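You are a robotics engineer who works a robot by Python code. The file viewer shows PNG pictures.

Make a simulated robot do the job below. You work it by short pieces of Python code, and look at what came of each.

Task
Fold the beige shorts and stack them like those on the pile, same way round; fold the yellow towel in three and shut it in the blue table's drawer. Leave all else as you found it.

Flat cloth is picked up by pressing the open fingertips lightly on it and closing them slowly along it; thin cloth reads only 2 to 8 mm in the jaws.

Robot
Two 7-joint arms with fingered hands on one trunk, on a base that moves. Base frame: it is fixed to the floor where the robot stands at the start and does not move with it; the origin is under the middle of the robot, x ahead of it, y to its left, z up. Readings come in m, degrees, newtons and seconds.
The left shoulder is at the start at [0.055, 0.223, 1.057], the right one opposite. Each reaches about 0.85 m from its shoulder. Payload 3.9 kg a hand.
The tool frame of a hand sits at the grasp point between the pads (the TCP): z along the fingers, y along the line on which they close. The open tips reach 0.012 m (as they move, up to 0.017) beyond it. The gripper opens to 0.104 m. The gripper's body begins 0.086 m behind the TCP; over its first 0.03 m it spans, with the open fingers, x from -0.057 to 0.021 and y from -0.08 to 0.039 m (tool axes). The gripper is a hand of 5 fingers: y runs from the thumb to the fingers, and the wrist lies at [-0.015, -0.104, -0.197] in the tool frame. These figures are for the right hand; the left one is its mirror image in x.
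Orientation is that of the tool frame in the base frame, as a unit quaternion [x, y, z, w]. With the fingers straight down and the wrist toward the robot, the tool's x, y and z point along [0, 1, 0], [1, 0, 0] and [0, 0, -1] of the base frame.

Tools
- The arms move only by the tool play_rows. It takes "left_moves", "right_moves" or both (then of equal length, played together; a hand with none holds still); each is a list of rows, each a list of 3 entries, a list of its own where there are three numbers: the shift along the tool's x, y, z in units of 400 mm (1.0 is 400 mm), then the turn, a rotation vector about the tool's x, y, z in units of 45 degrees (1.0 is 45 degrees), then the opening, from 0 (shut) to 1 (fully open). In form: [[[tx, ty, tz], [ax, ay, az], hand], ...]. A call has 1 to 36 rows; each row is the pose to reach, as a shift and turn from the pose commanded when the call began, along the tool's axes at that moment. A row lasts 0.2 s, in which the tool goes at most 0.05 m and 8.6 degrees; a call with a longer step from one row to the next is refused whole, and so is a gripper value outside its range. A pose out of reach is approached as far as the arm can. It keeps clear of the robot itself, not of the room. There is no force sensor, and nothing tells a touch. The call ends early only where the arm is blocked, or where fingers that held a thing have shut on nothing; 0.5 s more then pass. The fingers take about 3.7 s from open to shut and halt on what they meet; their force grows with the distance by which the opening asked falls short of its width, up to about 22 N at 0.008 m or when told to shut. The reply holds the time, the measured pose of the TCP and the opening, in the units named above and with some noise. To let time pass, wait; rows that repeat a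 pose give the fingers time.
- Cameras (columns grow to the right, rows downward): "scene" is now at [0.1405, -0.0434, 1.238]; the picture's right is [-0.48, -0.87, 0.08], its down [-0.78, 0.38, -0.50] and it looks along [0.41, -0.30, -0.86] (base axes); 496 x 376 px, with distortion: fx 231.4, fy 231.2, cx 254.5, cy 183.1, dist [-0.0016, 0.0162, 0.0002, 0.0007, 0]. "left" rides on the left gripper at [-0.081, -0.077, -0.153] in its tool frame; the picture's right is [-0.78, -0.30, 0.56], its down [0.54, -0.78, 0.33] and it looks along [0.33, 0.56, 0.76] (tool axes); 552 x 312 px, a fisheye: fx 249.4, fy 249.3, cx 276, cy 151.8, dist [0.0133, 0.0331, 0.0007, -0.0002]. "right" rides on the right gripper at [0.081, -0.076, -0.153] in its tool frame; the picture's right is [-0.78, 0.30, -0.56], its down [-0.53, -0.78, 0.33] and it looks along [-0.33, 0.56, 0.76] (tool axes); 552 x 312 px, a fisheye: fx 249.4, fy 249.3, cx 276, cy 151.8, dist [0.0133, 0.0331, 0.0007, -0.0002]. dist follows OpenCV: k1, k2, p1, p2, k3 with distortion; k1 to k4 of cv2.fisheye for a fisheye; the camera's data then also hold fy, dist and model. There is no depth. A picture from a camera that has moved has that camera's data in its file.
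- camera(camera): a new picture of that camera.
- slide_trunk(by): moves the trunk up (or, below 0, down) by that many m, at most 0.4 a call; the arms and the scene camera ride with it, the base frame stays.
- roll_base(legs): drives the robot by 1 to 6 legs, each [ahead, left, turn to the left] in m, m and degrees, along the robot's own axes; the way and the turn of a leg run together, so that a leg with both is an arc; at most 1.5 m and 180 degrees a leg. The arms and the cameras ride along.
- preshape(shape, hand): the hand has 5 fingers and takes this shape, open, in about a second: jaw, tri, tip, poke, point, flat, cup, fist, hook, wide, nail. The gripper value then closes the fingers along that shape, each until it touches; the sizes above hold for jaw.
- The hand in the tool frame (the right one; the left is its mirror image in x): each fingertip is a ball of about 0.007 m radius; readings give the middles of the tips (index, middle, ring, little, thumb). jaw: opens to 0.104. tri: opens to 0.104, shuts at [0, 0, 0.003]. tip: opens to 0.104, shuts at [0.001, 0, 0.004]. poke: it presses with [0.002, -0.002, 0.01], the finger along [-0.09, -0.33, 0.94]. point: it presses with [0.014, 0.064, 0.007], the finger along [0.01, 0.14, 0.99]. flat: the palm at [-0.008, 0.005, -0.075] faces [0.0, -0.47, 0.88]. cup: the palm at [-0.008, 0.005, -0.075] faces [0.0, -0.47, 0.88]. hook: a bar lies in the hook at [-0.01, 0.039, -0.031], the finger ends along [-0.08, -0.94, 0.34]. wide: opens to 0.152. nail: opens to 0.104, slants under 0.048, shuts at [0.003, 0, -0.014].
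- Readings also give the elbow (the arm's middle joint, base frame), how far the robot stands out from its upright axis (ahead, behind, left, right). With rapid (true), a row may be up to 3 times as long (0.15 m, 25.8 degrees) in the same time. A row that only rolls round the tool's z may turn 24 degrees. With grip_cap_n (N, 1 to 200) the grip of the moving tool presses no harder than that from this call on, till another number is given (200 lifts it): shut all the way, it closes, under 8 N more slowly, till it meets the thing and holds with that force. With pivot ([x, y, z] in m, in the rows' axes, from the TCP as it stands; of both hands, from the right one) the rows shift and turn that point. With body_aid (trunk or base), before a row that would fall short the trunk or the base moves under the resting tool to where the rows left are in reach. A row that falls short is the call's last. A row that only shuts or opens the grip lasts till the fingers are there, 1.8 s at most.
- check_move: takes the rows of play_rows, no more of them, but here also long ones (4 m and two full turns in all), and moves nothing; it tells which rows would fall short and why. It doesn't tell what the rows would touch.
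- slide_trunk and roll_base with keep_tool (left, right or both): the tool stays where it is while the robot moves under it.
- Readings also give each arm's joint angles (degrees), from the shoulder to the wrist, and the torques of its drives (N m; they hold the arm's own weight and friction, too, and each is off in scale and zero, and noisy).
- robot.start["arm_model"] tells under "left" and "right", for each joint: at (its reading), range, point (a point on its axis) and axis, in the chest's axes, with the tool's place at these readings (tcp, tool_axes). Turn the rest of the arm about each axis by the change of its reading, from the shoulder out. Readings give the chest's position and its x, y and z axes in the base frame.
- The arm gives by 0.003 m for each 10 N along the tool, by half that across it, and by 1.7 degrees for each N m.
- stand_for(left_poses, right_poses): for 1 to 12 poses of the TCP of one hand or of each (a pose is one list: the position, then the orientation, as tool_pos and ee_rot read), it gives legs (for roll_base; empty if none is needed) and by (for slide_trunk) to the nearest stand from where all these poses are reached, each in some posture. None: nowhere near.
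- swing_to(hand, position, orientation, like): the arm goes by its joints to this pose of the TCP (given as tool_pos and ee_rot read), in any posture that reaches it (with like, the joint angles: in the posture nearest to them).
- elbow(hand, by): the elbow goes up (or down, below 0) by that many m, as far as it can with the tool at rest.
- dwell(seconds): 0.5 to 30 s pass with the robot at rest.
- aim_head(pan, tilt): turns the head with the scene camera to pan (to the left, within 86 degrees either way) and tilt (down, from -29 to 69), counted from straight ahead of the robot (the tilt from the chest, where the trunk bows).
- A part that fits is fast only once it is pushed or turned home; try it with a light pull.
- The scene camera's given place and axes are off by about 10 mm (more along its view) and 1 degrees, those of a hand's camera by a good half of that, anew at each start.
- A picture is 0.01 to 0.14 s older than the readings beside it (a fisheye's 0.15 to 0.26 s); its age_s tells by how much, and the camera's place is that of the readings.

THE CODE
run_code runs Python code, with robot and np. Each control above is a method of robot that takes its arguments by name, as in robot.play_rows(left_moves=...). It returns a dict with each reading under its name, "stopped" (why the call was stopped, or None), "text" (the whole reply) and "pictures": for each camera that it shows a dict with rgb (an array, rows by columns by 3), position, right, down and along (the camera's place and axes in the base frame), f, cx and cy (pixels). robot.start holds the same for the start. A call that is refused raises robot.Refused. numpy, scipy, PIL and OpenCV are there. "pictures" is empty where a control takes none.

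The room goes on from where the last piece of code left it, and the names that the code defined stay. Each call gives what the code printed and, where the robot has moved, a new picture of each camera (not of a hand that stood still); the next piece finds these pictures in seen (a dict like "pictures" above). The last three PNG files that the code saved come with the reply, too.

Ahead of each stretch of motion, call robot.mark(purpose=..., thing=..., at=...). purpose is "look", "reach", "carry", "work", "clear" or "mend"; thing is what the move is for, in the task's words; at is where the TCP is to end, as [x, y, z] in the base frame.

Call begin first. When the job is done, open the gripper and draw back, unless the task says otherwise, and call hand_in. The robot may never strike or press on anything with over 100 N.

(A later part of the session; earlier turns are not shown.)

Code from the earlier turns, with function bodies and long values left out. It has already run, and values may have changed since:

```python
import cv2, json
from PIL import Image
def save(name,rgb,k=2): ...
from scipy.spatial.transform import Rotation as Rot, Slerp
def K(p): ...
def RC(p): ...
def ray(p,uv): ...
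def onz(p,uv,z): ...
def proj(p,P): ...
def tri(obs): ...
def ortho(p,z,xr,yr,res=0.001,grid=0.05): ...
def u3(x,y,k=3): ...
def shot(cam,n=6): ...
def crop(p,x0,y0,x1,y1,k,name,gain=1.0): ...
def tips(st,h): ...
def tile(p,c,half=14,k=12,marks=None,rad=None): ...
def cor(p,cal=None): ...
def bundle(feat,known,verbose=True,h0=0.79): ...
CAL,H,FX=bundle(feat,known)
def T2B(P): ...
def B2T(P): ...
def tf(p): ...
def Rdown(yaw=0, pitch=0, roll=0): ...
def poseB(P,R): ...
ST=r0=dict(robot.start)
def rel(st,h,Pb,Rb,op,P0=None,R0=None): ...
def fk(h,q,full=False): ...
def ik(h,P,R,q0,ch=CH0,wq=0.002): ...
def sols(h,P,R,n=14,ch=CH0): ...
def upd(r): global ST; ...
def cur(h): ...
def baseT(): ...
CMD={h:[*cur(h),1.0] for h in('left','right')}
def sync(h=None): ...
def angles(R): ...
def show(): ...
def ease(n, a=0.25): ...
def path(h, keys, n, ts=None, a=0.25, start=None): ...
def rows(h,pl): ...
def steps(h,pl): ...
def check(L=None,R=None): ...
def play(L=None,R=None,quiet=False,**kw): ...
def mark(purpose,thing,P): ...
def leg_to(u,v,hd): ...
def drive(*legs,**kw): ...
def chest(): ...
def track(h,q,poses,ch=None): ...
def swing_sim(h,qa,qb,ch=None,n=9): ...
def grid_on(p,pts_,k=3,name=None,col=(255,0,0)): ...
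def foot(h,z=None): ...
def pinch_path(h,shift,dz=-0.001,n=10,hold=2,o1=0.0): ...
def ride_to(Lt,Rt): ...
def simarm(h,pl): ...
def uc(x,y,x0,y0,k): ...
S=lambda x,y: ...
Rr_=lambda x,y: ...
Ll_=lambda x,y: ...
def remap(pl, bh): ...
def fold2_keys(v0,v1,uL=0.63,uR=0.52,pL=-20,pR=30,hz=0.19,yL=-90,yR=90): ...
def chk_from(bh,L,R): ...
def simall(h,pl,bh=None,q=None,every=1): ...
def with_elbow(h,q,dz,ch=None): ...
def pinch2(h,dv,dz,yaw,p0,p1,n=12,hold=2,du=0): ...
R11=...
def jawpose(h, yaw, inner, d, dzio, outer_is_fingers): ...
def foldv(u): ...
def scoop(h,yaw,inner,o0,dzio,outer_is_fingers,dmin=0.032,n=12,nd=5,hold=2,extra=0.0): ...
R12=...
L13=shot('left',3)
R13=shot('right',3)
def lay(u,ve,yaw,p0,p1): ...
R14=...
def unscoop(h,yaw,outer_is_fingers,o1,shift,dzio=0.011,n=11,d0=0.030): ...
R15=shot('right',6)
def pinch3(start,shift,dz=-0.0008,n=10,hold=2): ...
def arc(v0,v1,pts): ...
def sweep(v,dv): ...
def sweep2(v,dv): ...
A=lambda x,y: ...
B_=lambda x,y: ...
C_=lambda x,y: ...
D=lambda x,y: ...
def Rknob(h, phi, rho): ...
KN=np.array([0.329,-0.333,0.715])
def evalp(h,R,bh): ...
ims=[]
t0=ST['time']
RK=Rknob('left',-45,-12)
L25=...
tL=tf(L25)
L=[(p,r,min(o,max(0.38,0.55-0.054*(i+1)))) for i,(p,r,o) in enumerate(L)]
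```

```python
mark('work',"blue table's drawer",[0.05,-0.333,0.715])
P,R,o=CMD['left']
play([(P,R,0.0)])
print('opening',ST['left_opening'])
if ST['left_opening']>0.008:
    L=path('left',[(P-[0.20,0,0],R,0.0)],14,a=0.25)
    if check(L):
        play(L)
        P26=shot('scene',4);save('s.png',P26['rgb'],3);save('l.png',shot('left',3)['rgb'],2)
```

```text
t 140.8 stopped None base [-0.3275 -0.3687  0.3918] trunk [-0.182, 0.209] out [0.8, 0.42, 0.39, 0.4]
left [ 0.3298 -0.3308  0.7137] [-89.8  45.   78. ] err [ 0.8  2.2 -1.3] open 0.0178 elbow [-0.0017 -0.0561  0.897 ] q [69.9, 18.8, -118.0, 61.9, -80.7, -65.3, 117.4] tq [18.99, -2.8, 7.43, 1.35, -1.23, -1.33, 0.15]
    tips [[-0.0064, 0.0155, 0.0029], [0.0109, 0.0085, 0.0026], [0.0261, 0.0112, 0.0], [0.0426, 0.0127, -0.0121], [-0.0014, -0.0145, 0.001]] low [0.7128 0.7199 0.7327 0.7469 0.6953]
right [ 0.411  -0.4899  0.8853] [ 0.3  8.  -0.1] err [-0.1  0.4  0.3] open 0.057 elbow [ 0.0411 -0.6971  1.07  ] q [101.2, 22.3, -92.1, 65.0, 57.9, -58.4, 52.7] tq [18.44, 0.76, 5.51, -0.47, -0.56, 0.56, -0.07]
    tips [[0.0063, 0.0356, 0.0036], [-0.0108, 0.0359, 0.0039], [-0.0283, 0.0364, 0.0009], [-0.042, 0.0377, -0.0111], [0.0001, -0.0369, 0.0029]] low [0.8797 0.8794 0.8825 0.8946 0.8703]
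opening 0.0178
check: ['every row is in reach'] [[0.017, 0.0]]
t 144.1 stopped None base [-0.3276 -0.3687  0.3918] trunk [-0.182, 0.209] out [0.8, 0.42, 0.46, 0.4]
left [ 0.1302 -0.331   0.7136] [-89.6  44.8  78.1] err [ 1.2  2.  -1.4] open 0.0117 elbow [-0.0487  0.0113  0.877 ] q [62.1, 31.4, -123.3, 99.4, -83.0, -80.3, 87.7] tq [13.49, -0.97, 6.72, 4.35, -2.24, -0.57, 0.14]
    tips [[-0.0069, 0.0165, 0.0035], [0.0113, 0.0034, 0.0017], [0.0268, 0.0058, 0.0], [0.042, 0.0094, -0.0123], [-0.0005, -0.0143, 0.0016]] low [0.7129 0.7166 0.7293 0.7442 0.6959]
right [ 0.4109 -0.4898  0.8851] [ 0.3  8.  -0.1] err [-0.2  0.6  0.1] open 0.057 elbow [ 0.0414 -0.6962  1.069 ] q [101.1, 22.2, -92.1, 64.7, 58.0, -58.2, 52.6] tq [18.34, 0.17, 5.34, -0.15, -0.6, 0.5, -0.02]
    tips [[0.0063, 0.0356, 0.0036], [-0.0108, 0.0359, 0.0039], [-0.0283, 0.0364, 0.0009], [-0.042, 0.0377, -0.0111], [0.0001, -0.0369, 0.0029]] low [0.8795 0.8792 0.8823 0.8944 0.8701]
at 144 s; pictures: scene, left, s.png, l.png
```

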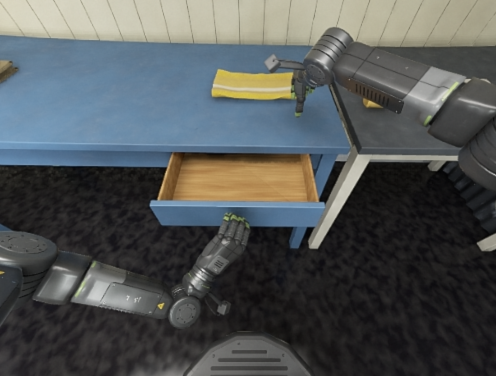

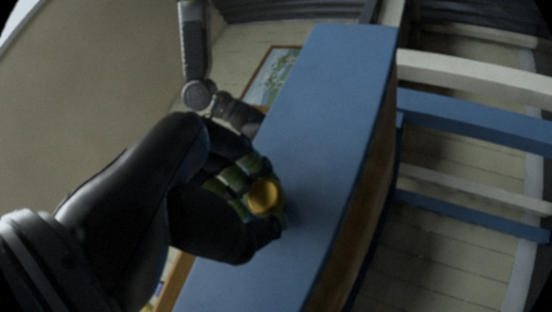

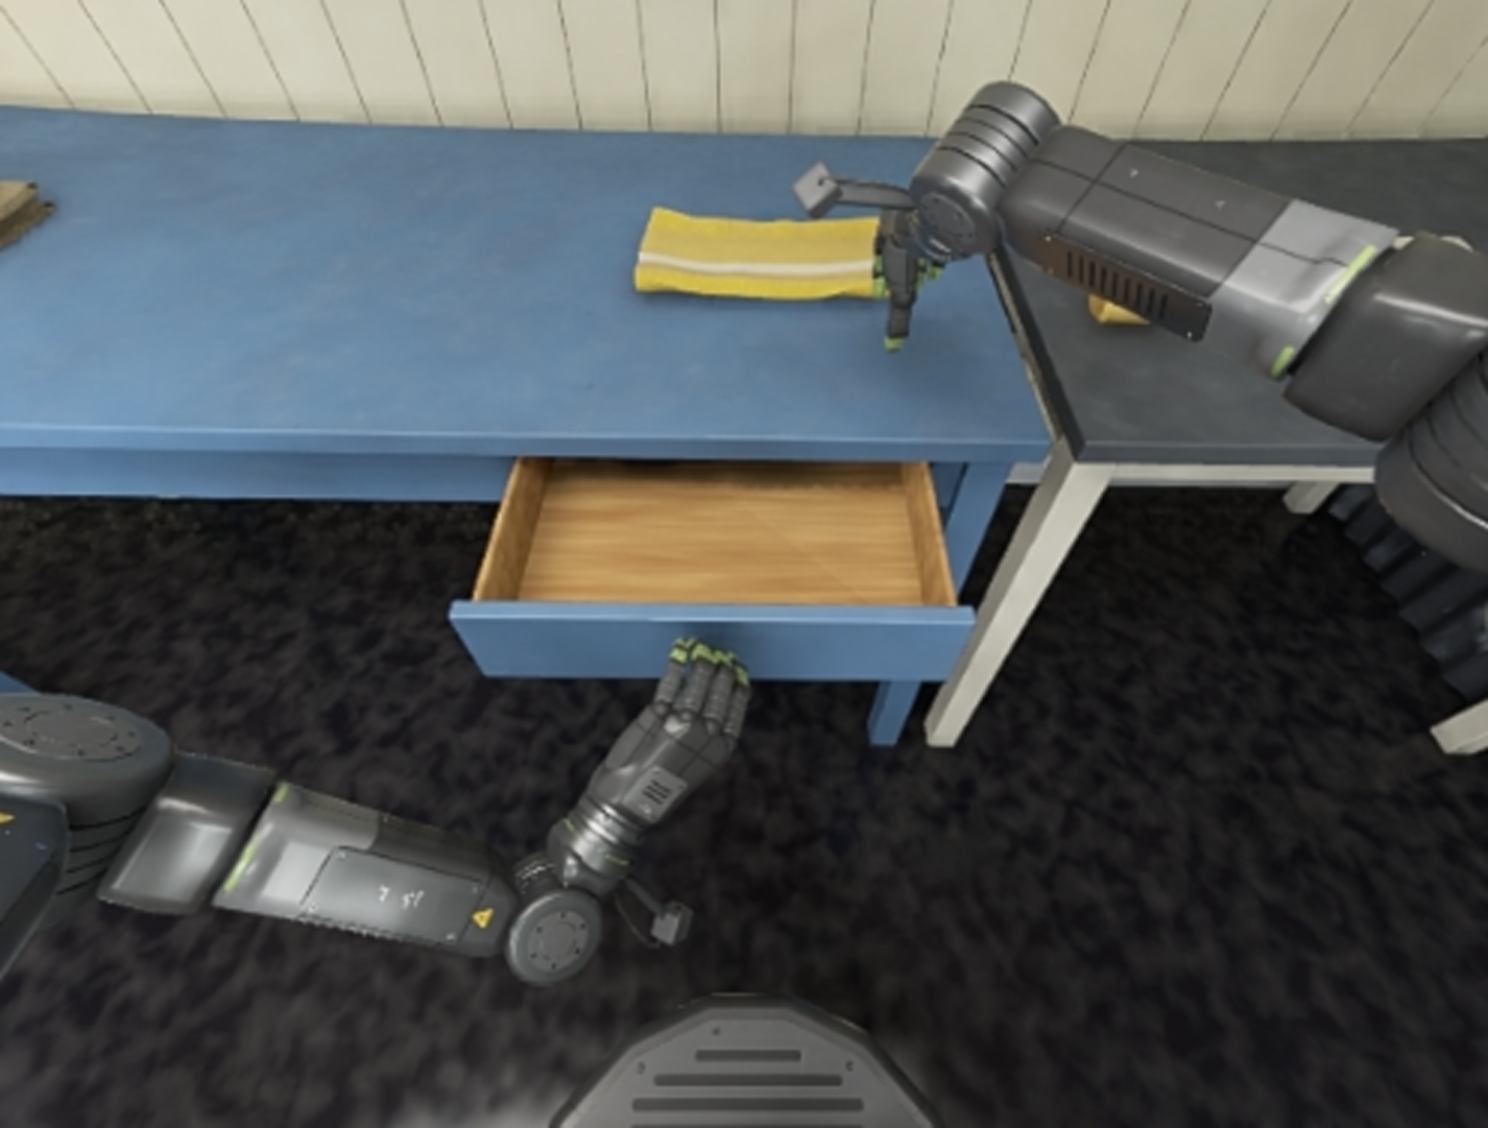

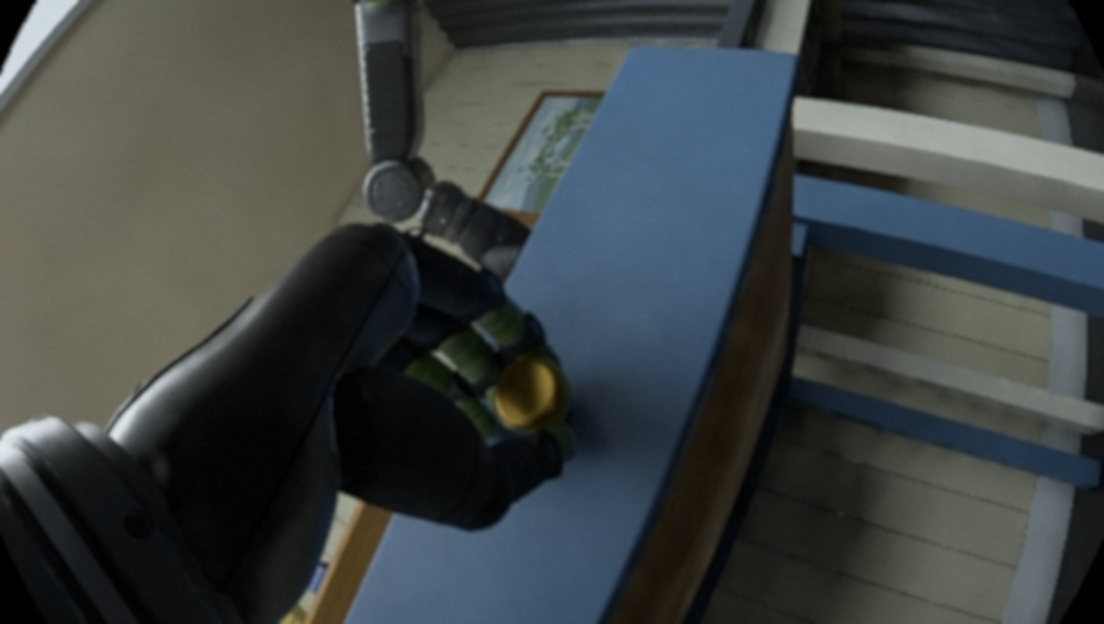

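```python
P,R,o=CMD['left']
L=path('left',[(P-[0.08,0,0],R,0.0)],9,a=0.3)
simall('left',L,every=30)
if check(L):
    play(L)
    P27=shot('scene',8);save('s.png',P27['rgb'],3)
```

```text
left 0 [  62.   31. -123.  100.  -83.  -80.   87.] m 24 0.0 elbow [-0.05  0.01  0.87]
   left 8 [  56.   32. -127.  107.  -88.  -86.   78.] m 20 0.0 elbow [-0.07  0.02  0.85]
check: ['every row is in reach'] [[0.011, 0.0]]
t 146.4 stopped None base [-0.3276 -0.3688  0.3918] trunk [-0.182, 0.209] out [0.8, 0.42, 0.47, 0.4]
left [ 0.0505 -0.331   0.7135] [-89.6  45.   78.2] err [ 1.5  2.  -1.5] open 0.0115 elbow [-0.0839  0.0235  0.851 ] q [53.6, 33.9, -123.4, 107.0, -90.0, -83.9, 78.5] tq [10.46, -0.7, 5.17, 5.32, -2.49, -0.29, 0.08]
    tips [[-0.0069, 0.0165, 0.0035], [0.0108, 0.0057, 0.0032], [0.0275, 0.0068, 0.0], [0.042, 0.0094, -0.0123], [-0.0014, -0.0126, 0.0024]] low [0.7129 0.7175 0.7303 0.744  0.6963]
right [ 0.4108 -0.4896  0.885 ] [ 0.3  8.  -0.1] err [-0.3  0.7  0. ] open 0.057 elbow [ 0.0414 -0.6962  1.069 ] q [101.0, 22.2, -92.1, 64.6, 58.0, -58.2, 52.5] tq [18.55, 0.32, 5.4, -0.16, -0.61, 0.53, -0.01]
    tips [[0.0063, 0.0356, 0.0036], [-0.0108, 0.0359, 0.0039], [-0.0283, 0.0364, 0.0009], [-0.042, 0.0377, -0.0111], [0.0001, -0.0369, 0.0029]] low [0.8794 0.8791 0.8822 0.8943 0.87  ]
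at 146 s; pictures: scene, left, s.png
```

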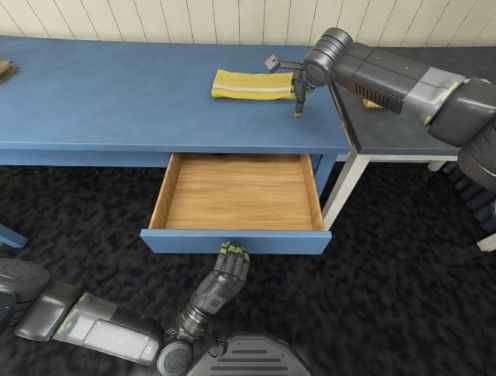

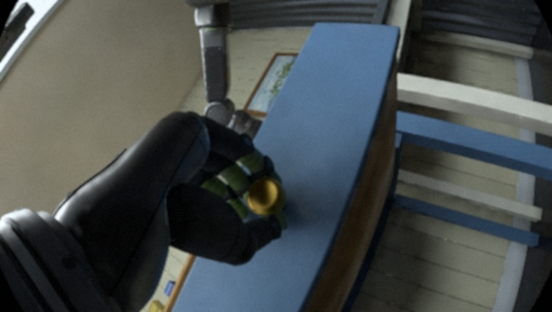

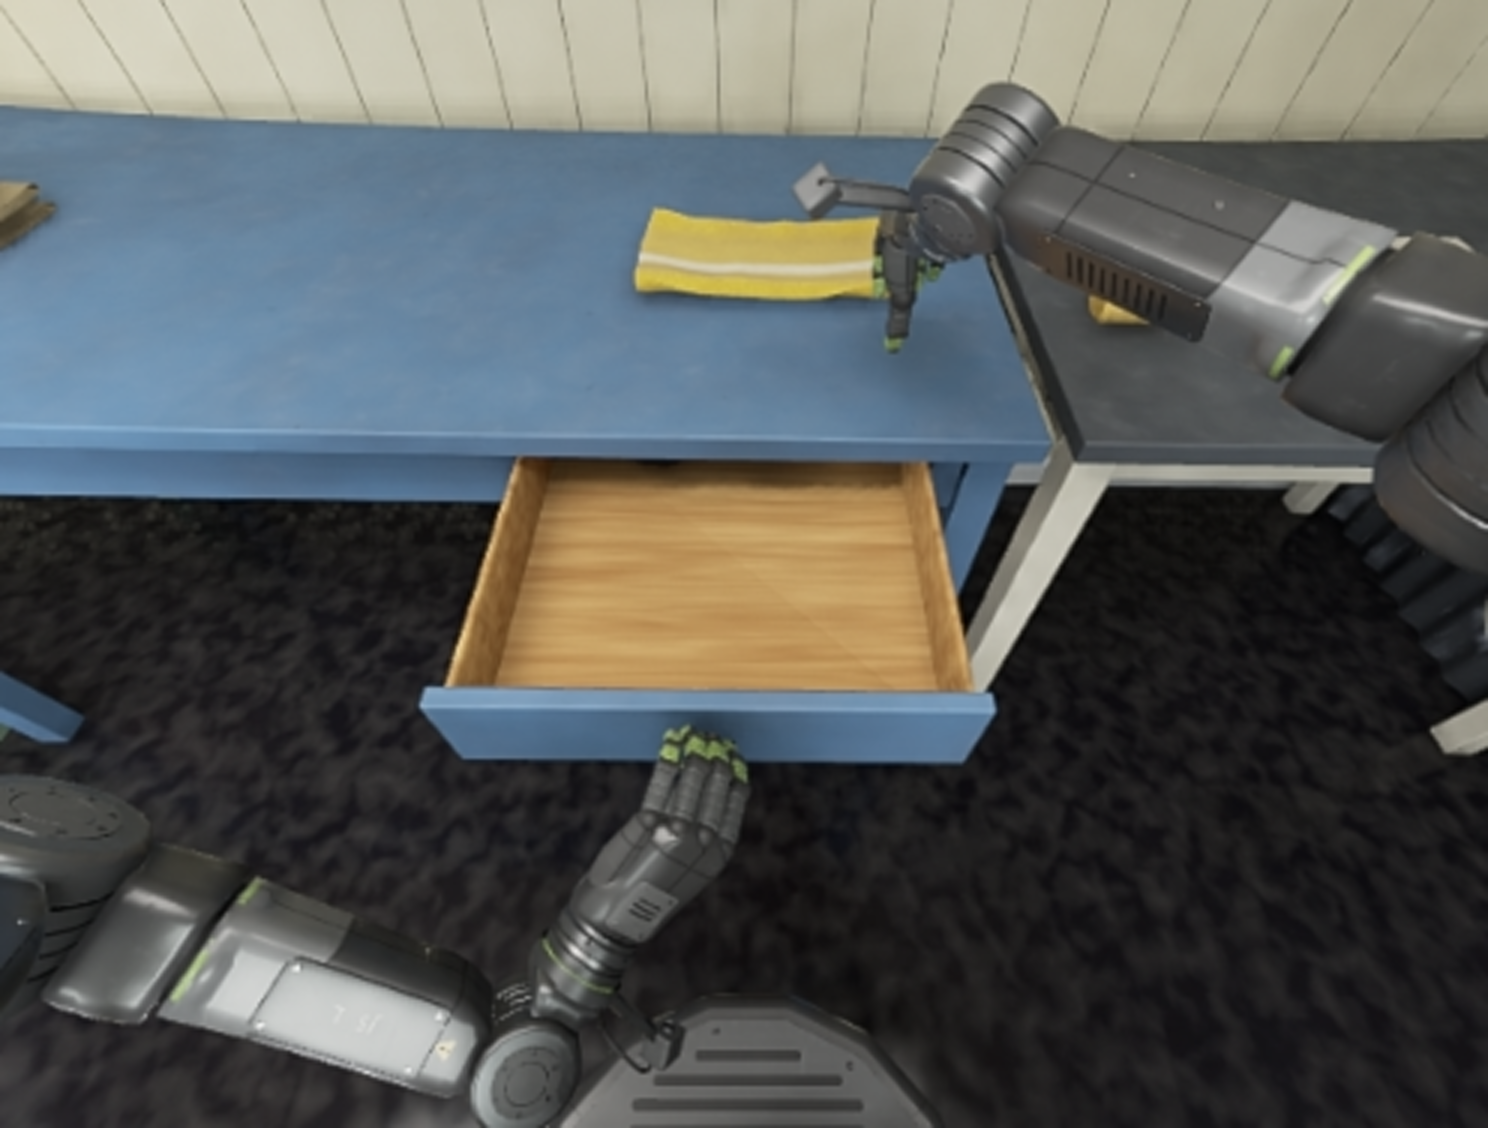

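```python
tP=tf(P27)
def onplane(p,uv,ax,val):
    d=ray(p,uv);o=p['position'];return o+d*((val-o[ax])/d[:,ax])[:,None]
print('panel corners',onplane(tP,[u3(420,707),u3(996,710),u3(463,758),u3(965,762)],0,0.067))
zt=0.773
print('panel inner top',onz(tP,[u3(425,687),u3(992,693)],zt))
for z in (0.755,0.765): print('wall inner top',z,onz(tP,[u3(455,686),u3(524,460),u3(967,691),u3(919,463)],z))
for z in (0.672,0.68,0.69): print('floor edge',z,onz(tP,[u3(497,686),u3(549,462),u3(938,690),u3(902,465)],z))
crop(P27,135,145,335,260,7,'a.png',1.3)
```

```text
panel corners [[ 0.067  -0.111   0.7574]
 [ 0.067  -0.5546  0.7637]
 [ 0.067  -0.1108  0.6539]
 [ 0.067  -0.5571  0.6569]]
panel inner top [[ 0.0761 -0.1177  0.773 ]
 [ 0.0767 -0.5509  0.773 ]]
wall inner top 0.755 [[ 0.0862 -0.1316  0.755 ]
 [ 0.3388 -0.1314  0.755 ]
 [ 0.0872 -0.538   0.755 ]
 [ 0.3437 -0.5341  0.755 ]]
wall inner top 0.765 [[ 0.0812 -0.1363  0.765 ]
 [ 0.3287 -0.1361  0.765 ]
 [ 0.0822 -0.5346  0.765 ]
 [ 0.3335 -0.5308  0.765 ]]
floor edge 0.672 [[ 0.1284 -0.1311  0.672 ]
 [ 0.4195 -0.1225  0.672 ]
 [ 0.1297 -0.5393  0.672 ]
 [ 0.424  -0.5408  0.672 ]]
floor edge 0.68 [[ 0.1243 -0.1343  0.68  ]
 [ 0.4115 -0.1259  0.68  ]
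 [ 0.1256 -0.5369  0.68  ]
 [ 0.4159 -0.5385  0.68  ]]
floor edge 0.69 [[ 0.1193 -0.1384  0.69  ]
 [ 0.4015 -0.13    0.69  ]
 [ 0.1206 -0.534   0.69  ]
 [ 0.4058 -0.5355  0.69  ]]
at 146 s; pictures: a.png
```

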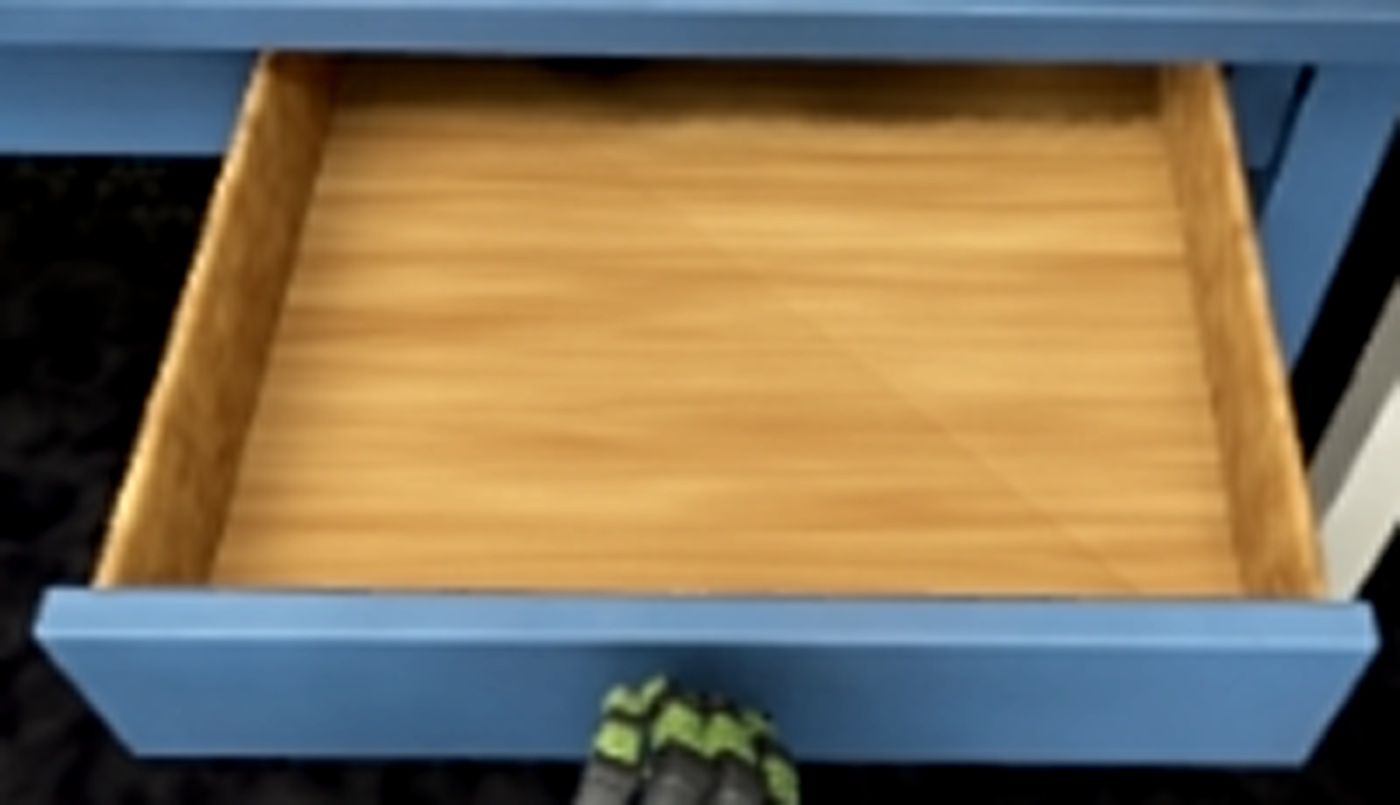

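```python
P,R,o=CMD['left']
mark('clear',"blue table's drawer",[0.41,-0.256,0.885])
Rend=Rdown(0,8); sl=Slerp([0,1],Rot.from_matrix([R,Rend]))
L=[(P+[0,0.001,0],R,0.38*min(1,(i+1)/5)) for i in range(6)]
L+=path('left',[(P+[-0.036,0.002,0.003],R,0.38),(P+[-0.04,0.012,0.06],sl(0.22).as_matrix(),0.38),([0.05,-0.295,0.84],sl(0.5).as_matrix(),0.38),([0.2,-0.27,0.885],sl(0.82).as_matrix(),0.38),([0.41,-0.256,0.885],Rend,0.38)],24,ts=[0.13,0.30,0.5,0.75,1],a=0.12,start=L[-1])
R_=[(CMD['right'][0],CMD['right'][1],0.55-0.17*min(1,(i+1)/24)) for i in range(len(L))]
simall('left',L,every=4)
if check(L,R_):
    play(L,R_)
    mark('reach','yellow towel',[0.575,-0.49,0.815])
    drive([0.14,0,0])
    L28=shot('left',6);R28=shot('right',6);P28=shot('scene',6)
    save('l.png',L28['rgb'],2);save('r.png',R28['rgb'],2)
    a=ortho(tf(L28),H+0.009,(0.48,0.78),(-0.58,-0.17),res=0.0006); b=ortho(tf(R28),H+0.009,(0.48,0.78),(-0.58,-0.17),res=0.0006)
    Image.fromarray(np.hstack([a,b])).save('o2.png')
```

```text
left 0 [  54.   34. -123.  107.  -90.  -84.   78.] m 24 0.0 elbow [-0.08  0.03  0.85]
   left 4 [  54.   34. -123.  107.  -90.  -84.   78.] m 24 0.0 elbow [-0.08  0.03  0.85]
   left 8 [  51.   34. -125.  110.  -92.  -86.   75.] m 22 0.0 elbow [-0.09  0.03  0.84]
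   left 12 [  50.   37. -120.  128.  -79.  -88.   67.] m 16 0.0 elbow [-0.1   0.04  0.85]
   left 16 [  53.   35. -105.  143.  -52.  -97.   61.] m 1 0.0102 elbow [-0.08  0.03  0.85]
   left 20 [ 65.  37. -75. 143.  -1. -98.  63.] m 1 0.0 elbow [-0.04  0.04  0.91]
   left 24 [ 73.  32. -62. 113.  24. -87.  57.] m 28 0.0 elbow [-0.01  0.02  0.94]
   left 28 [ 83.  18. -59.  69.  35. -73.  42.] m 41 0.0 elbow [ 0.04 -0.06  0.98]
   left 29 [ 84.  16. -58.  63.  36. -71.  40.] m 39 0.0 elbow [ 0.04 -0.07  0.99]
check: ['left hand would fall short: row 17, 18, 19, 20, 21, 22, 23 (row 17: joint 4 at its end (1 is at the shoulder); short by 0.016 m and 4.0 degrees; another posture of the arm reaches the last pose; with body_aid the robot looks for a place from which the rows are in reach)'] [[0.04, 5.617], [0.0, 0.0]]
at 146 s; pictures: scene
```

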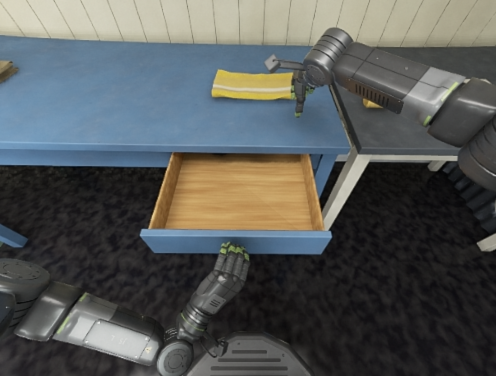

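```python
import inspect
show()
print(CMD)
```

```text
t 146.4 stopped None base [-0.3276 -0.3688  0.3918] trunk [-0.182, 0.209] out [0.8, 0.42, 0.47, 0.4]
left [ 0.0505 -0.331   0.7135] [-89.6  45.   78.2] err [ 1.5  2.  -1.5] open 0.0115 elbow [-0.0839  0.0235  0.851 ] q [53.6, 33.9, -123.4, 107.0, -90.0, -83.9, 78.5] tq [10.46, -0.7, 5.17, 5.32, -2.49, -0.29, 0.08]
    tips [[-0.0069, 0.0165, 0.0035], [0.0108, 0.0057, 0.0032], [0.0275, 0.0068, 0.0], [0.042, 0.0094, -0.0123], [-0.0014, -0.0126, 0.0024]] low [0.7129 0.7175 0.7303 0.744  0.6963]
right [ 0.4108 -0.4896  0.885 ] [ 0.3  8.  -0.1] err [-0.3  0.7  0. ] open 0.057 elbow [ 0.0414 -0.6962  1.069 ] q [101.0, 22.2, -92.1, 64.6, 58.0, -58.2, 52.5] tq [18.55, 0.32, 5.4, -0.16, -0.61, 0.53, -0.01]
    tips [[0.0063, 0.0356, 0.0036], [-0.0108, 0.0359, 0.0039], [-0.0283, 0.0364, 0.0009], [-0.042, 0.0377, -0.0111], [0.0001, -0.0369, 0.0029]] low [0.8794 0.8791 0.8822 0.8943 0.87  ]
{'left': [array([ 0.049, -0.333,  0.715]), array([[ 0.2079,  0.    ,  0.9781],
       [ 0.6917, -0.7071, -0.147 ],
       [ 0.6917,  0.7071, -0.147 ]]), np.float64(0.0)], 'right': [array([ 0.4111, -0.4903,  0.885 ]), array([[-0.0045,  0.9903,  0.139 ],
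       [ 1.    ,  0.0047, -0.0013],
       [-0.002 ,  0.139 , -0.9903]]), np.float64(0.55)]}
at 146 s; pictures: none, as the robot has not moved
```

```python
def slerpR(Ra,Rb,t): return Slerp([0,1],Rot.from_matrix([Ra,Rb]))(t).as_matrix()
RD=Rdown(0,8)
def wristpos(h,P,R): return P+R@np.array([0.015 if h=='left' else -0.015,-0.104,-0.197])
P0=CMD['left'][0].copy()
rel=[(P0,RK,0.38)]
st=(P0,RK,0.38)
keys=[(P0+[-0.034,0.003,0.004],RK,0.38),([0.012,-0.335,0.775],slerpR(RK,RD,0.03),0.38),([0.07,-0.335,0.835],slerpR(RK,RD,0.12),0.38),([0.24,-0.305,0.875],slerpR(RK,RD,0.45),0.38),([0.41,-0.256,0.885],RD,0.38)]
pl=path('left',keys,26,start=st)
check(L=rel+pl)
simall('left',pl,every=2)
for P,R,o in pl[::2]: print(np.round(P,3),np.round(wristpos('left',P,R),3))
```

```text
check: ['every row is in reach'] [[0.032, 5.672]]
   left 0 [  53.   34. -124.  108.  -91.  -84.   77.] m 23 0.0 elbow [-0.09  0.03  0.85]
   left 2 [  51.   35. -125.  111.  -92.  -86.   74.] m 22 0.0 elbow [-0.09  0.03  0.84]
   left 4 [  54.   37. -124.  123.  -88.  -84.   66.] m 21 0.0 elbow [-0.09  0.04  0.86]
   left 6 [  59.   38. -118.  132.  -76.  -82.   63.] m 12 0.0 elbow [-0.07  0.05  0.88]
   left 8 [  65.   38. -111.  134.  -61.  -80.   64.] m 10 0.0 elbow [-0.05  0.05  0.9 ]
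   left 10 [  70.   39. -103.  133.  -45.  -78.   66.] m 11 0.0 elbow [-0.04  0.05  0.92]
   left 12 [ 74.  39. -97. 128. -29. -75.  68.] m 16 0.0 elbow [-0.03  0.05  0.94]
   left 14 [ 79.  38. -92. 122. -15. -71.  69.] m 22 0.0 elbow [-0.02  0.04  0.96]
   left 16 [ 83.  36. -87. 114.   1. -68.  68.] m 30 0.0 elbow [-0.    0.03  0.98]
   left 18 [ 86.  32. -83. 102.  16. -66.  65.] m 42 0.0 elbow [0.01 0.02 1.  ]
   left 20 [ 89.  28. -80.  88.  31. -65.  59.] m 50 0.0 elbow [ 0.02 -0.01  1.01]
   left 22 [ 91.  23. -78.  75.  41. -65.  53.] m 46 0.0 elbow [ 0.03 -0.03  1.02]
   left 24 [ 93.  20. -77.  66.  46. -65.  48.] m 43 0.0 elbow [ 0.04 -0.05  1.03]
   left 25 [ 93.  19. -76.  63.  48. -65.  47.] m 42 0.0 elbow [ 0.04 -0.05  1.03]
[ 0.038 -0.332  0.715] [-0.151 -0.219  0.681]
[ 0.014 -0.33   0.721] [-0.176 -0.218  0.687]
[ 0.012 -0.335  0.773] [-0.181 -0.226  0.744]
[ 0.045 -0.335  0.82 ] [-0.155 -0.236  0.803]
[ 0.092 -0.334  0.844] [-0.113 -0.246  0.843]
[ 0.14  -0.327  0.858] [-0.069 -0.252  0.878]
[ 0.19  -0.316  0.869] [-0.02  -0.254  0.91 ]
[ 0.237 -0.306  0.875] [ 0.029 -0.255  0.938]
[ 0.28  -0.296  0.878] [ 0.081 -0.258  0.972]
[ 0.322 -0.285  0.882] [ 0.137 -0.258  1.004]
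[ 0.361 -0.273  0.884] [ 0.196 -0.254  1.034]
[ 0.389 -0.263  0.885] [ 0.243 -0.247  1.053]
[ 0.406 -0.257  0.885] [ 0.272 -0.242  1.063]
at 146 s; pictures: scene
```

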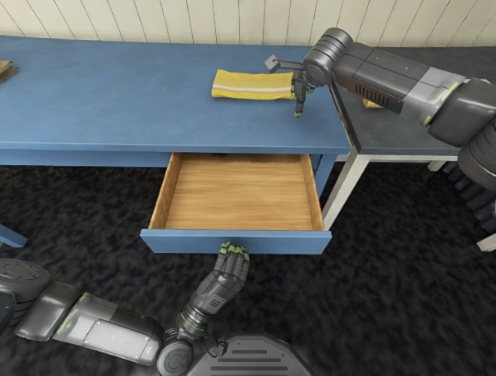

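```python
ok=True
for P,R,o in pl:
    c=P+R@np.array([-0.081,-0.077,-0.153]); th=P+R@np.array([0,-0.07,-0.06]); w=wristpos('left',P,R)
    if 0.0<c[0]<0.14 or 0.03<th[0]<0.12: print(np.round(P,3),'cam',np.round(c,3),'thumb base',np.round(th,3))
    if 0.02<c[0] and c[2]<0.81: ok=False
    if 0.04<th[0] and th[2]<0.785: ok=False
print(ok)
if ok:
    mark('clear',"blue table's drawer",[0.41,-0.256,0.885])
    play(L=rel,quiet=True)
    print(ST['left_opening'])
    plR=[(CMD['right'][0],CMD['right'][1],0.55+(0.38-0.55)*min(1,(i+1)/14)) for i in range(len(pl))]
    play(L=pl,R=plR)
```

```text
[ 0.116 -0.331  0.852] cam [-0.069 -0.344  0.811] thumb base [ 0.04  -0.287  0.824]
[ 0.14  -0.327  0.858] cam [-0.046 -0.347  0.829] thumb base [ 0.062 -0.286  0.834]
[ 0.165 -0.322  0.864] cam [-0.021 -0.348  0.846] thumb base [ 0.084 -0.284  0.844]
[ 0.19  -0.316  0.869] cam [ 0.004 -0.349  0.862] thumb base [ 0.107 -0.282  0.852]
[ 0.214 -0.311  0.872] cam [ 0.029 -0.35   0.877] thumb base [ 0.129 -0.279  0.86 ]
[ 0.237 -0.306  0.875] cam [ 0.054 -0.35   0.892] thumb base [ 0.15  -0.277  0.867]
[ 0.259 -0.301  0.877] cam [ 0.08  -0.353  0.91 ] thumb base [ 0.17  -0.276  0.875]
[ 0.28  -0.296  0.878] cam [ 0.107 -0.354  0.928] thumb base [ 0.19  -0.275  0.883]
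[ 0.301 -0.29   0.88 ] cam [ 0.135 -0.355  0.945] thumb base [ 0.211 -0.273  0.892]
True
0.0406
t 153.6 stopped None base [-0.3276 -0.3688  0.3918] trunk [-0.182, 0.209] out [0.79, 0.42, 0.39, 0.4]
left [ 0.409  -0.2561  0.8856] [-0.2  8.1  0.1] err [-1.  -0.1  0.6] open 0.0403 elbow [ 0.0405 -0.0514  1.034 ] q [93.6, 20.0, -77.7, 64.3, 48.5, -64.6, 48.2] tq [23.84, -0.24, 8.67, 0.86, -0.61, 0.58, -0.01]
    tips [[-0.0058, 0.0272, 0.0034], [0.0109, 0.0271, 0.0025], [0.0276, 0.0285, 0.0001], [0.0435, 0.0286, -0.012], [0.0005, -0.0284, 0.0031]] low [0.879  0.88   0.8826 0.8946 0.8715]
right [ 0.4106 -0.4902  0.8854] [ 0.3  8.  -0.1] err [-0.5  0.1  0.4] open 0.0394 elbow [ 0.0414 -0.6962  1.07  ] q [101.0, 22.3, -92.1, 64.9, 57.9, -58.2, 52.7] tq [18.45, 0.86, 5.43, -0.42, -0.55, 0.57, -0.1]
    tips [[0.0059, 0.027, 0.0036], [-0.0111, 0.0272, 0.0044], [-0.0281, 0.0282, -0.0002], [-0.0424, 0.0299, -0.0121], [0.0004, -0.0264, 0.0031]] low [0.8786 0.8778 0.8826 0.8946 0.8717]
at 154 s; pictures: scene, right, left
```

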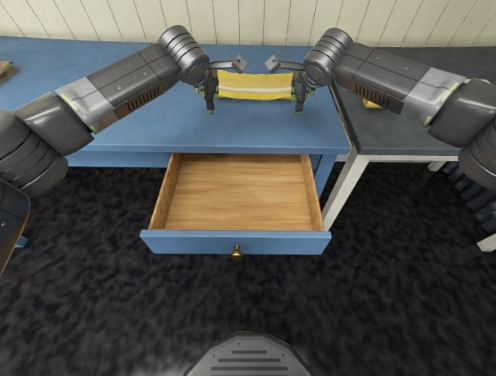

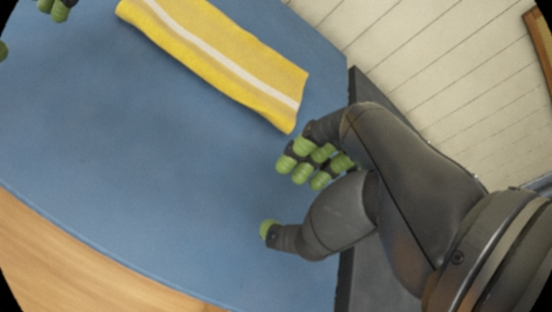

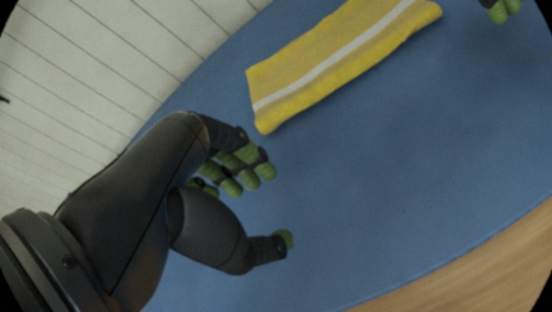

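```python
pS=shot('scene',8); pL=shot('left',8); pR=shot('right',8)
crop(pS,120,50,360,280,4,'s.png',1.0)
a=ortho(tf(pL),H+0.008,(0.5,0.8),(-0.58,-0.16),0.0007); b=ortho(tf(pR),H+0.008,(0.5,0.8),(-0.58,-0.16),0.0007)
save('o.png',np.vstack([a,b]),1)
```

```text
at 154 s; pictures: s.png, o.png
```

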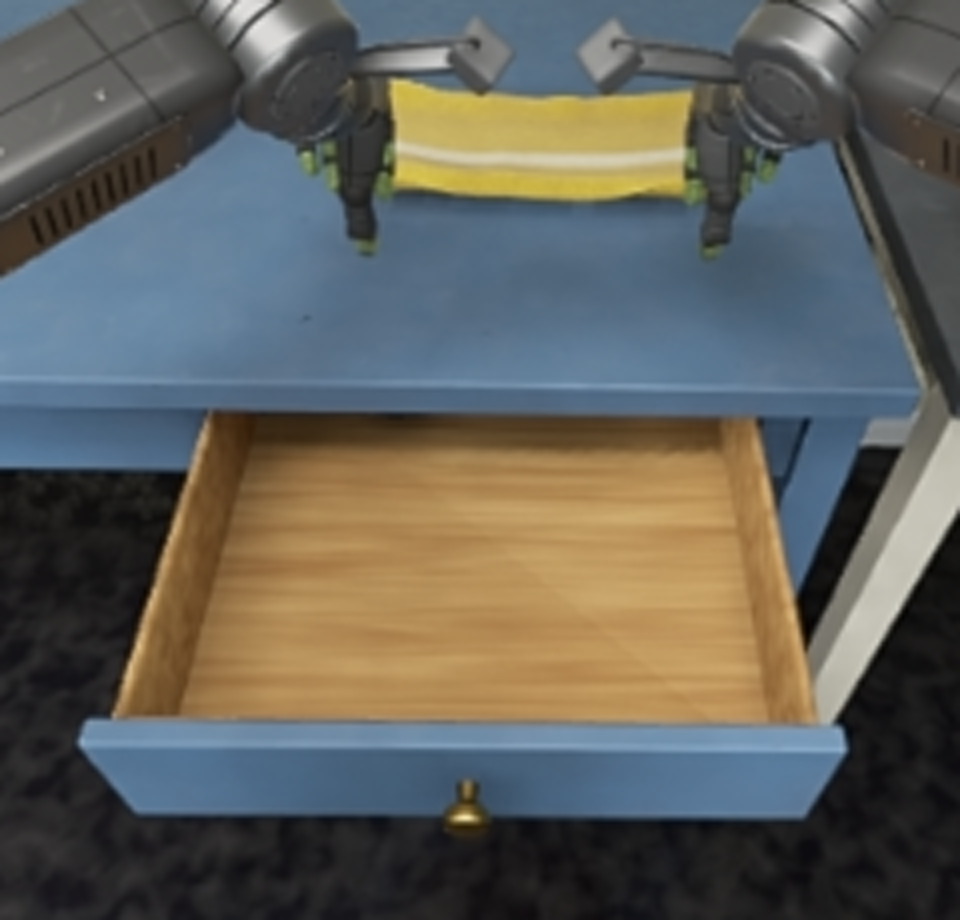

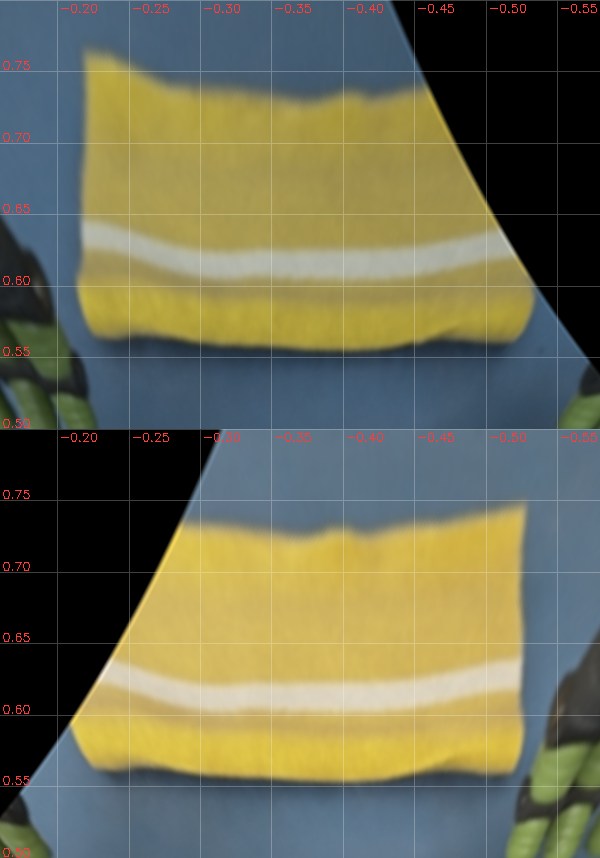

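```python
L_=[]
for k,v in list(globals().items()):
    if isinstance(v,dict) and 'rgb' in v:
        t=v.get('state',{}).get('time') if isinstance(v.get('state',None),dict) else None
        L_.append((t if t is not None else -1,k,v.get('cam')))
print(sorted(L_,key=lambda x:x[0]))
```

```text
[(-1, 'p', 'left'), (-1, 'sc', 'scene'), (-1, 'rr', 'right'), (-1, 'll', 'left'), (-1, 'P1', 'scene'), (-1, 'L1', 'left'), (-1, 'R1', 'right'), (-1, 'cs', 'scene'), (-1, 'c1', 'scene'), (-1, 'cl', 'left'), (-1, 'cr', 'right'), (-1, 'Pl', 'scene'), (-1, 'Ll', 'left'), (-1, 'Rl', 'right'), (-1, 'P2', 'scene'), (-1, 'L2', 'left'), (-1, 'R2', 'right'), (-1, 'L3', 'left'), (-1, 'R3', 'right'), (-1, 'P3', 'scene'), (-1, 'L4', 'left'), (-1, 'R4', 'right'), (-1, 'P4', 'scene'), (-1, 'P5', 'scene'), (-1, 'P6', 'scene'), (-1, 'L6', 'left'), (-1, 'R6', 'right'), (-1, 'tP', 'scene'), (-1, 'tL', 'left'), (-1, 'tR', 'right'), (-1, 'P7', 'scene'), (-1, 'L7', 'left'), (-1, 'R7', 'right'), (-1, 'pL', 'left'), (-1, 'pR', 'right'), (-1, 'P8', 'scene'), (-1, 'L8', 'left'), (-1, 'R8', 'right'), (-1, 'L9', 'left'), (-1, 'R9', 'right'), (-1, 'P10', 'scene'), (-1, 'P11', 'scene'), (-1, 'L11', 'left'), (-1, 'R11', 'right'), (-1, 'L12', 'left'), (-1, 'R12', 'right'), (-1, 'P13', 'scene'), (-1, 'L13', 'left'), (-1, 'R13', 'right'), (-1, 'P14', 'scene'), (-1, 'L14', 'left'), (-1, 'R14', 'right'), (-1, 'P15', 'scene'), (-1, 'L15', 'left'), (-1, 'R15', 'right'), (-1, 'P16', 'scene'), (-1, 'P17', 'scene'), (-1, 'L17', 'left'), (-1, 'R17', 'right'), (-1, 'L18', 'left'), (-1, 'R18', 'right'), (-1, 'P18', 'scene'), (-1, 'L19', 'left'), (-1, 'R19', 'right'), (-1, 'P19', 'scene'), (-1, 'L20', 'left'), (-1, 'R20', 'right'), (-1, 'P20', 'scene'), (-1, 'L21', 'left'), (-1, 'R21', 'right'), (-1, 'L22', 'left'), (-1, 'R22',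 'right'), (-1, 'P22', 'scene'), (-1, 'L23', 'left'), (-1, 'R23', 'right'), (-1, 'P23', 'scene'), (-1, 'L24', 'left'), (-1, 'R24', 'right'), (-1, 'P24', 'scene'), (-1, 'tR1', 'right'), (-1, 'tS', 'scene'), (-1, 'L25', 'left'), (-1, 'P25', 'scene'), (-1, 'P26', 'scene'), (-1, 'P27', 'scene'), (-1, 'pS', 'scene')]
at 154 s; pictures: none, as the robot has not moved
```

```python
ims=[]
for nm in ['P17','P18','P19','P20','P22','P23']:
    p=globals()[nm]
    im=ortho(tf(p),H+0.003,(0.35,0.95),(-0.6,-0.15),0.0013)
    cv2.putText(im,nm,(150,40),0,0.7,(0,0,0),2); ims.append(im)
save('a.png',np.vstack([np.hstack(ims[:3]),np.hstack(ims[3:])]),1)
ims=[]
for nm in ['L19','L20','L21','R19','R20','R21']:
    p=globals()[nm]
    im=ortho(tf(p),H+0.005,(0.35,0.95),(-0.6,-0.15),0.0013)
    cv2.putText(im,nm,(150,40),0,0.7,(255,0,0),2); ims.append(im)
save('b.png',np.vstack([np.hstack(ims[:3]),np.hstack(ims[3:])]),1)
```

```text
at 154 s; pictures: a.png, b.png
```

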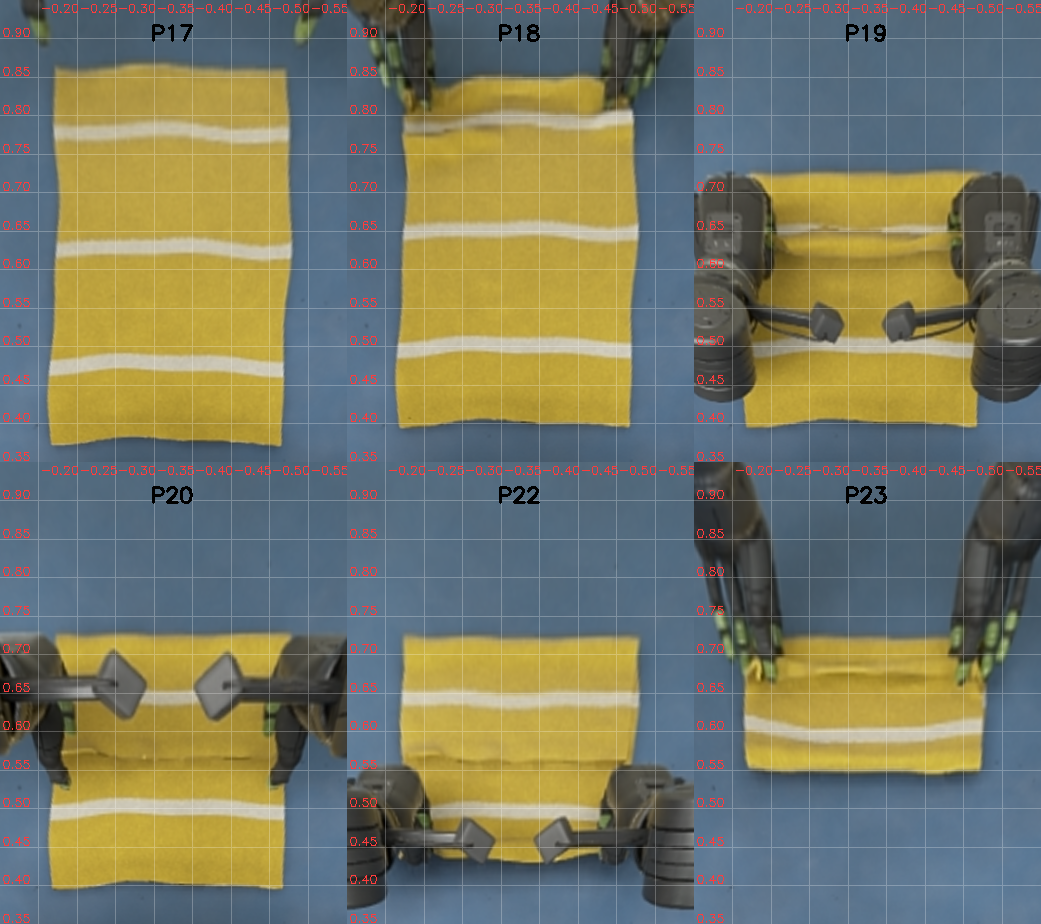

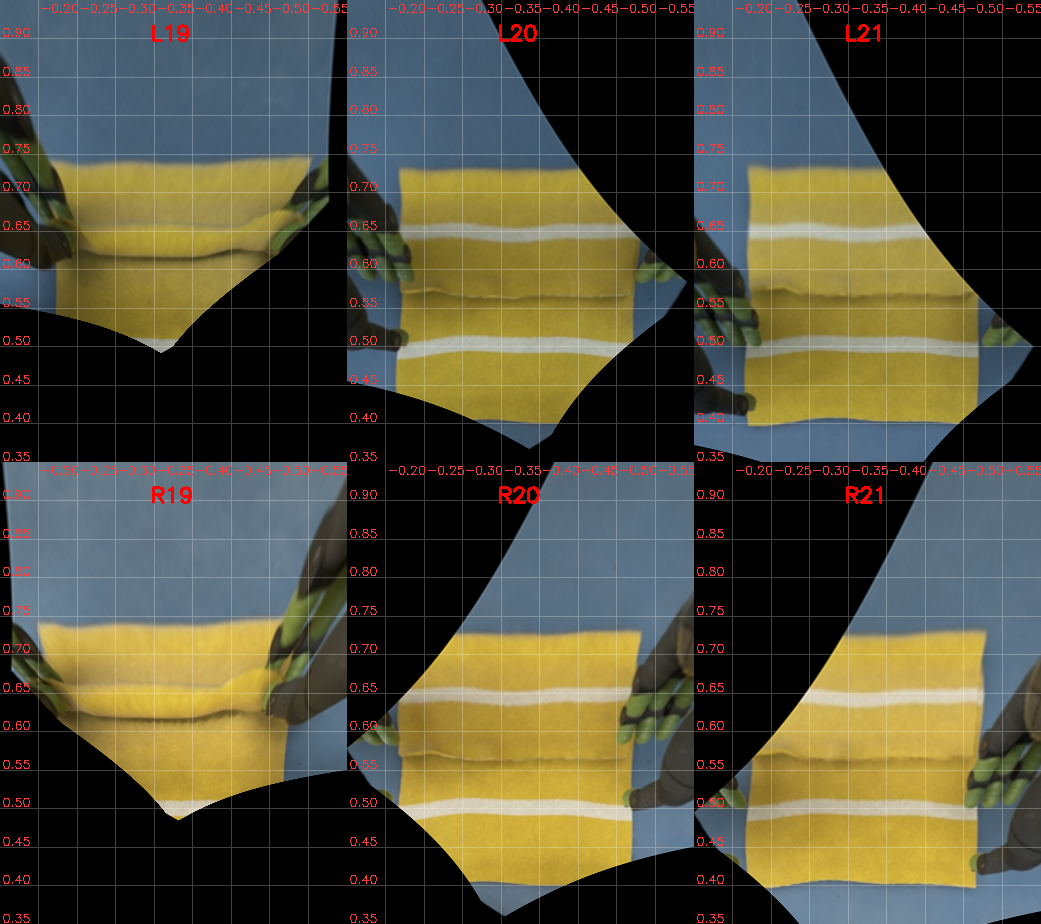

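```python
bh=[-0.173,-0.3678,0.39]
save_cmd={h:list(CMD[h]) for h in CMD}
for h,v in(('left',-0.256),('right',-0.490)):
    CMD[h]=[save_cmd[h][0]+[0.155,0,0],save_cmd[h][1],0.38]
    pl=scoop(h,0,[0.603,v,0.814],0.38,0.0075,False,nd=7)
    q=simall(h,pl,bh=bh,every=6)
    print(np.round(pl[6][0],4),angles(pl[6][1]),np.round(pl[-1][0],4),angles(pl[-1][1]))
    CMD[h]=list(pl[-1])
    pl2=path(h,[([0.56,v+0.01,0.87],Rdown(0,12),0),([0.44,v+0.038,0.93],Rdown(0,8),0)],10)
    q=simall(h,pl2,bh=bh,q=q,every=5)
    for ub in(-0.31,-0.35):
        st=(np.array([0.44+ub+0.173,v+0.038,0.93]),Rdown(0,8),0)
        pl3=path(h,[([0.30,v+0.038,0.84],Rdown(0,8),0),([0.16,v+0.038,0.70],Rdown(0,-5),0)],10,start=st)
        print(ub); simall(h,pl3,bh=[ub,-0.3688,0.39],q=q,every=4)
for h in save_cmd: CMD[h]=save_cmd[h]
```

```text
left 0 [ 93.  19. -78.  63.  48. -64.  48.] m 42 0.0 elbow [ 0.2  -0.05  1.03]
   left 6 [ 87.  18. -80.  59.  43. -56.  51.] m 41 0.0 elbow [ 0.2  -0.06  1.  ]
   left 12 [ 86.  18. -81.  60.  37. -53.  55.] m 41 0.0 elbow [ 0.19 -0.06  0.99]
   left 18 [ 86.  18. -81.  61.  35. -52.  56.] m 41 0.0 elbow [ 0.19 -0.06  0.99]
   left 21 [ 86.  18. -81.  61.  35. -52.  56.] m 41 0.0 elbow [ 0.19 -0.06  0.99]
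[ 0.5755 -0.256   0.8135] [ 0.   9.5 -0. ] [ 0.5865 -0.256   0.8136] [ 0.  15.3  0. ]
   left 0 [ 87.  19. -81.  62.  37. -53.  56.] m 42 0.0 elbow [ 0.19 -0.05  0.99]
   left 5 [ 93.  29. -77.  82.  46. -70.  55.] m 45 0.0 elbow [0.18 0.   1.03]
   left 9 [ 95.  39. -76. 101.  50. -80.  61.] m 35 0.0 elbow [0.15 0.05 1.05]
-0.31
   left 0 [ 94.  39. -76. 101.  49. -79.  62.] m 36 0.0 elbow [0.01 0.05 1.04]
   left 4 [ 82.  40. -82. 102.  39. -71.  67.] m 42 0.0 elbow [-0.    0.05  0.98]
   left 8 [ 72.  45. -87. 115.  34. -74.  77.] m 29 0.0 elbow [-0.03  0.07  0.95]
   left 9 [ 72.  46. -87. 117.  34. -75.  78.] m 27 0.0 elbow [-0.04  0.08  0.95]
-0.35
   left 0 [ 94.  38. -76.  99.  49. -78.  60.] m 37 0.0 elbow [-0.02  0.04  1.04]
   left 4 [ 83.  35. -81.  90.  42. -67.  61.] m 48 0.0 elbow [-0.02  0.03  0.99]
   left 8 [ 74.  42. -85. 106.  38. -71.  71.] m 38 0.0 elbow [-0.06  0.06  0.95]
   left 9 [ 73.  43. -86. 109.  37. -72.  73.] m 35 0.0 elbow [-0.06  0.06  0.95]
   right 0 [100.  22. -92.  64.  58. -57.  53.] m 45 0.0 elbow [ 0.2  -0.69  1.07]
   right 6 [ 94.  21. -94.  61.  51. -50.  57.] m 44 0.0 elbow [ 0.2  -0.69  1.03]
   right 12 [ 93.  21. -95.  62.  44. -48.  62.] m 44 0.0 elbow [ 0.2  -0.69  1.03]
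   right 18 [ 93.  21. -95.  62.  43. -47.  64.] m 44 0.0 elbow [ 0.2  -0.69  1.02]
   right 21 [ 93.  21. -95.  62.  43. -47.  64.] m 44 0.0 elbow [ 0.2  -0.69  1.02]
[ 0.5755 -0.49    0.8135] [ 0.   9.5 -0. ] [ 0.5865 -0.49    0.8136] [ 0.  15.3  0. ]
   right 0 [ 94.  22. -95.  63.  44. -48.  63.] m 45 0.0 elbow [ 0.2  -0.69  1.03]
   right 5 [103.  27. -92.  81.  52. -65.  64.] m 50 0.0 elbow [ 0.19 -0.72  1.08]
   right 9 [107.  31. -91.  98.  55. -76.  73.] m 39 0.0 elbow [ 0.18 -0.74  1.1 ]
-0.31
   right 0 [105.  31. -92.  99.  53. -75.  74.] m 40 0.0 elbow [ 0.04 -0.74  1.09]
   right 4 [ 94.  31. -98.  99.  43. -69.  81.] m 45 0.0 elbow [ 0.04 -0.74  1.03]
   right 8 [  85.   33. -103.  112.   38.  -74.   91.] m 32 0.0 elbow [ 0.03 -0.75  0.99]
   right 9 [  85.   34. -103.  114.   37.  -75.   92.] m 30 0.0 elbow [ 0.02 -0.76  0.99]
-0.35
   right 0 [105.  30. -92.  96.  53. -74.  72.] m 41 0.0 elbow [ 0.   -0.74  1.09]
   right 4 [ 94.  27. -97.  87.  46. -64.  74.] m 50 0.0 elbow [ 0.01 -0.72  1.03]
   right 8 [  86.   31. -101.  103.   41.  -69.   85.] m 41 0.0 elbow [-0.01 -0.74  0.99]
   right 9 [  85.   32. -102.  106.   40.  -71.   87.] m 38 0.0 elbow [-0.01 -0.75  0.99]
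at 154 s; pictures: none, as the robot has not moved
```

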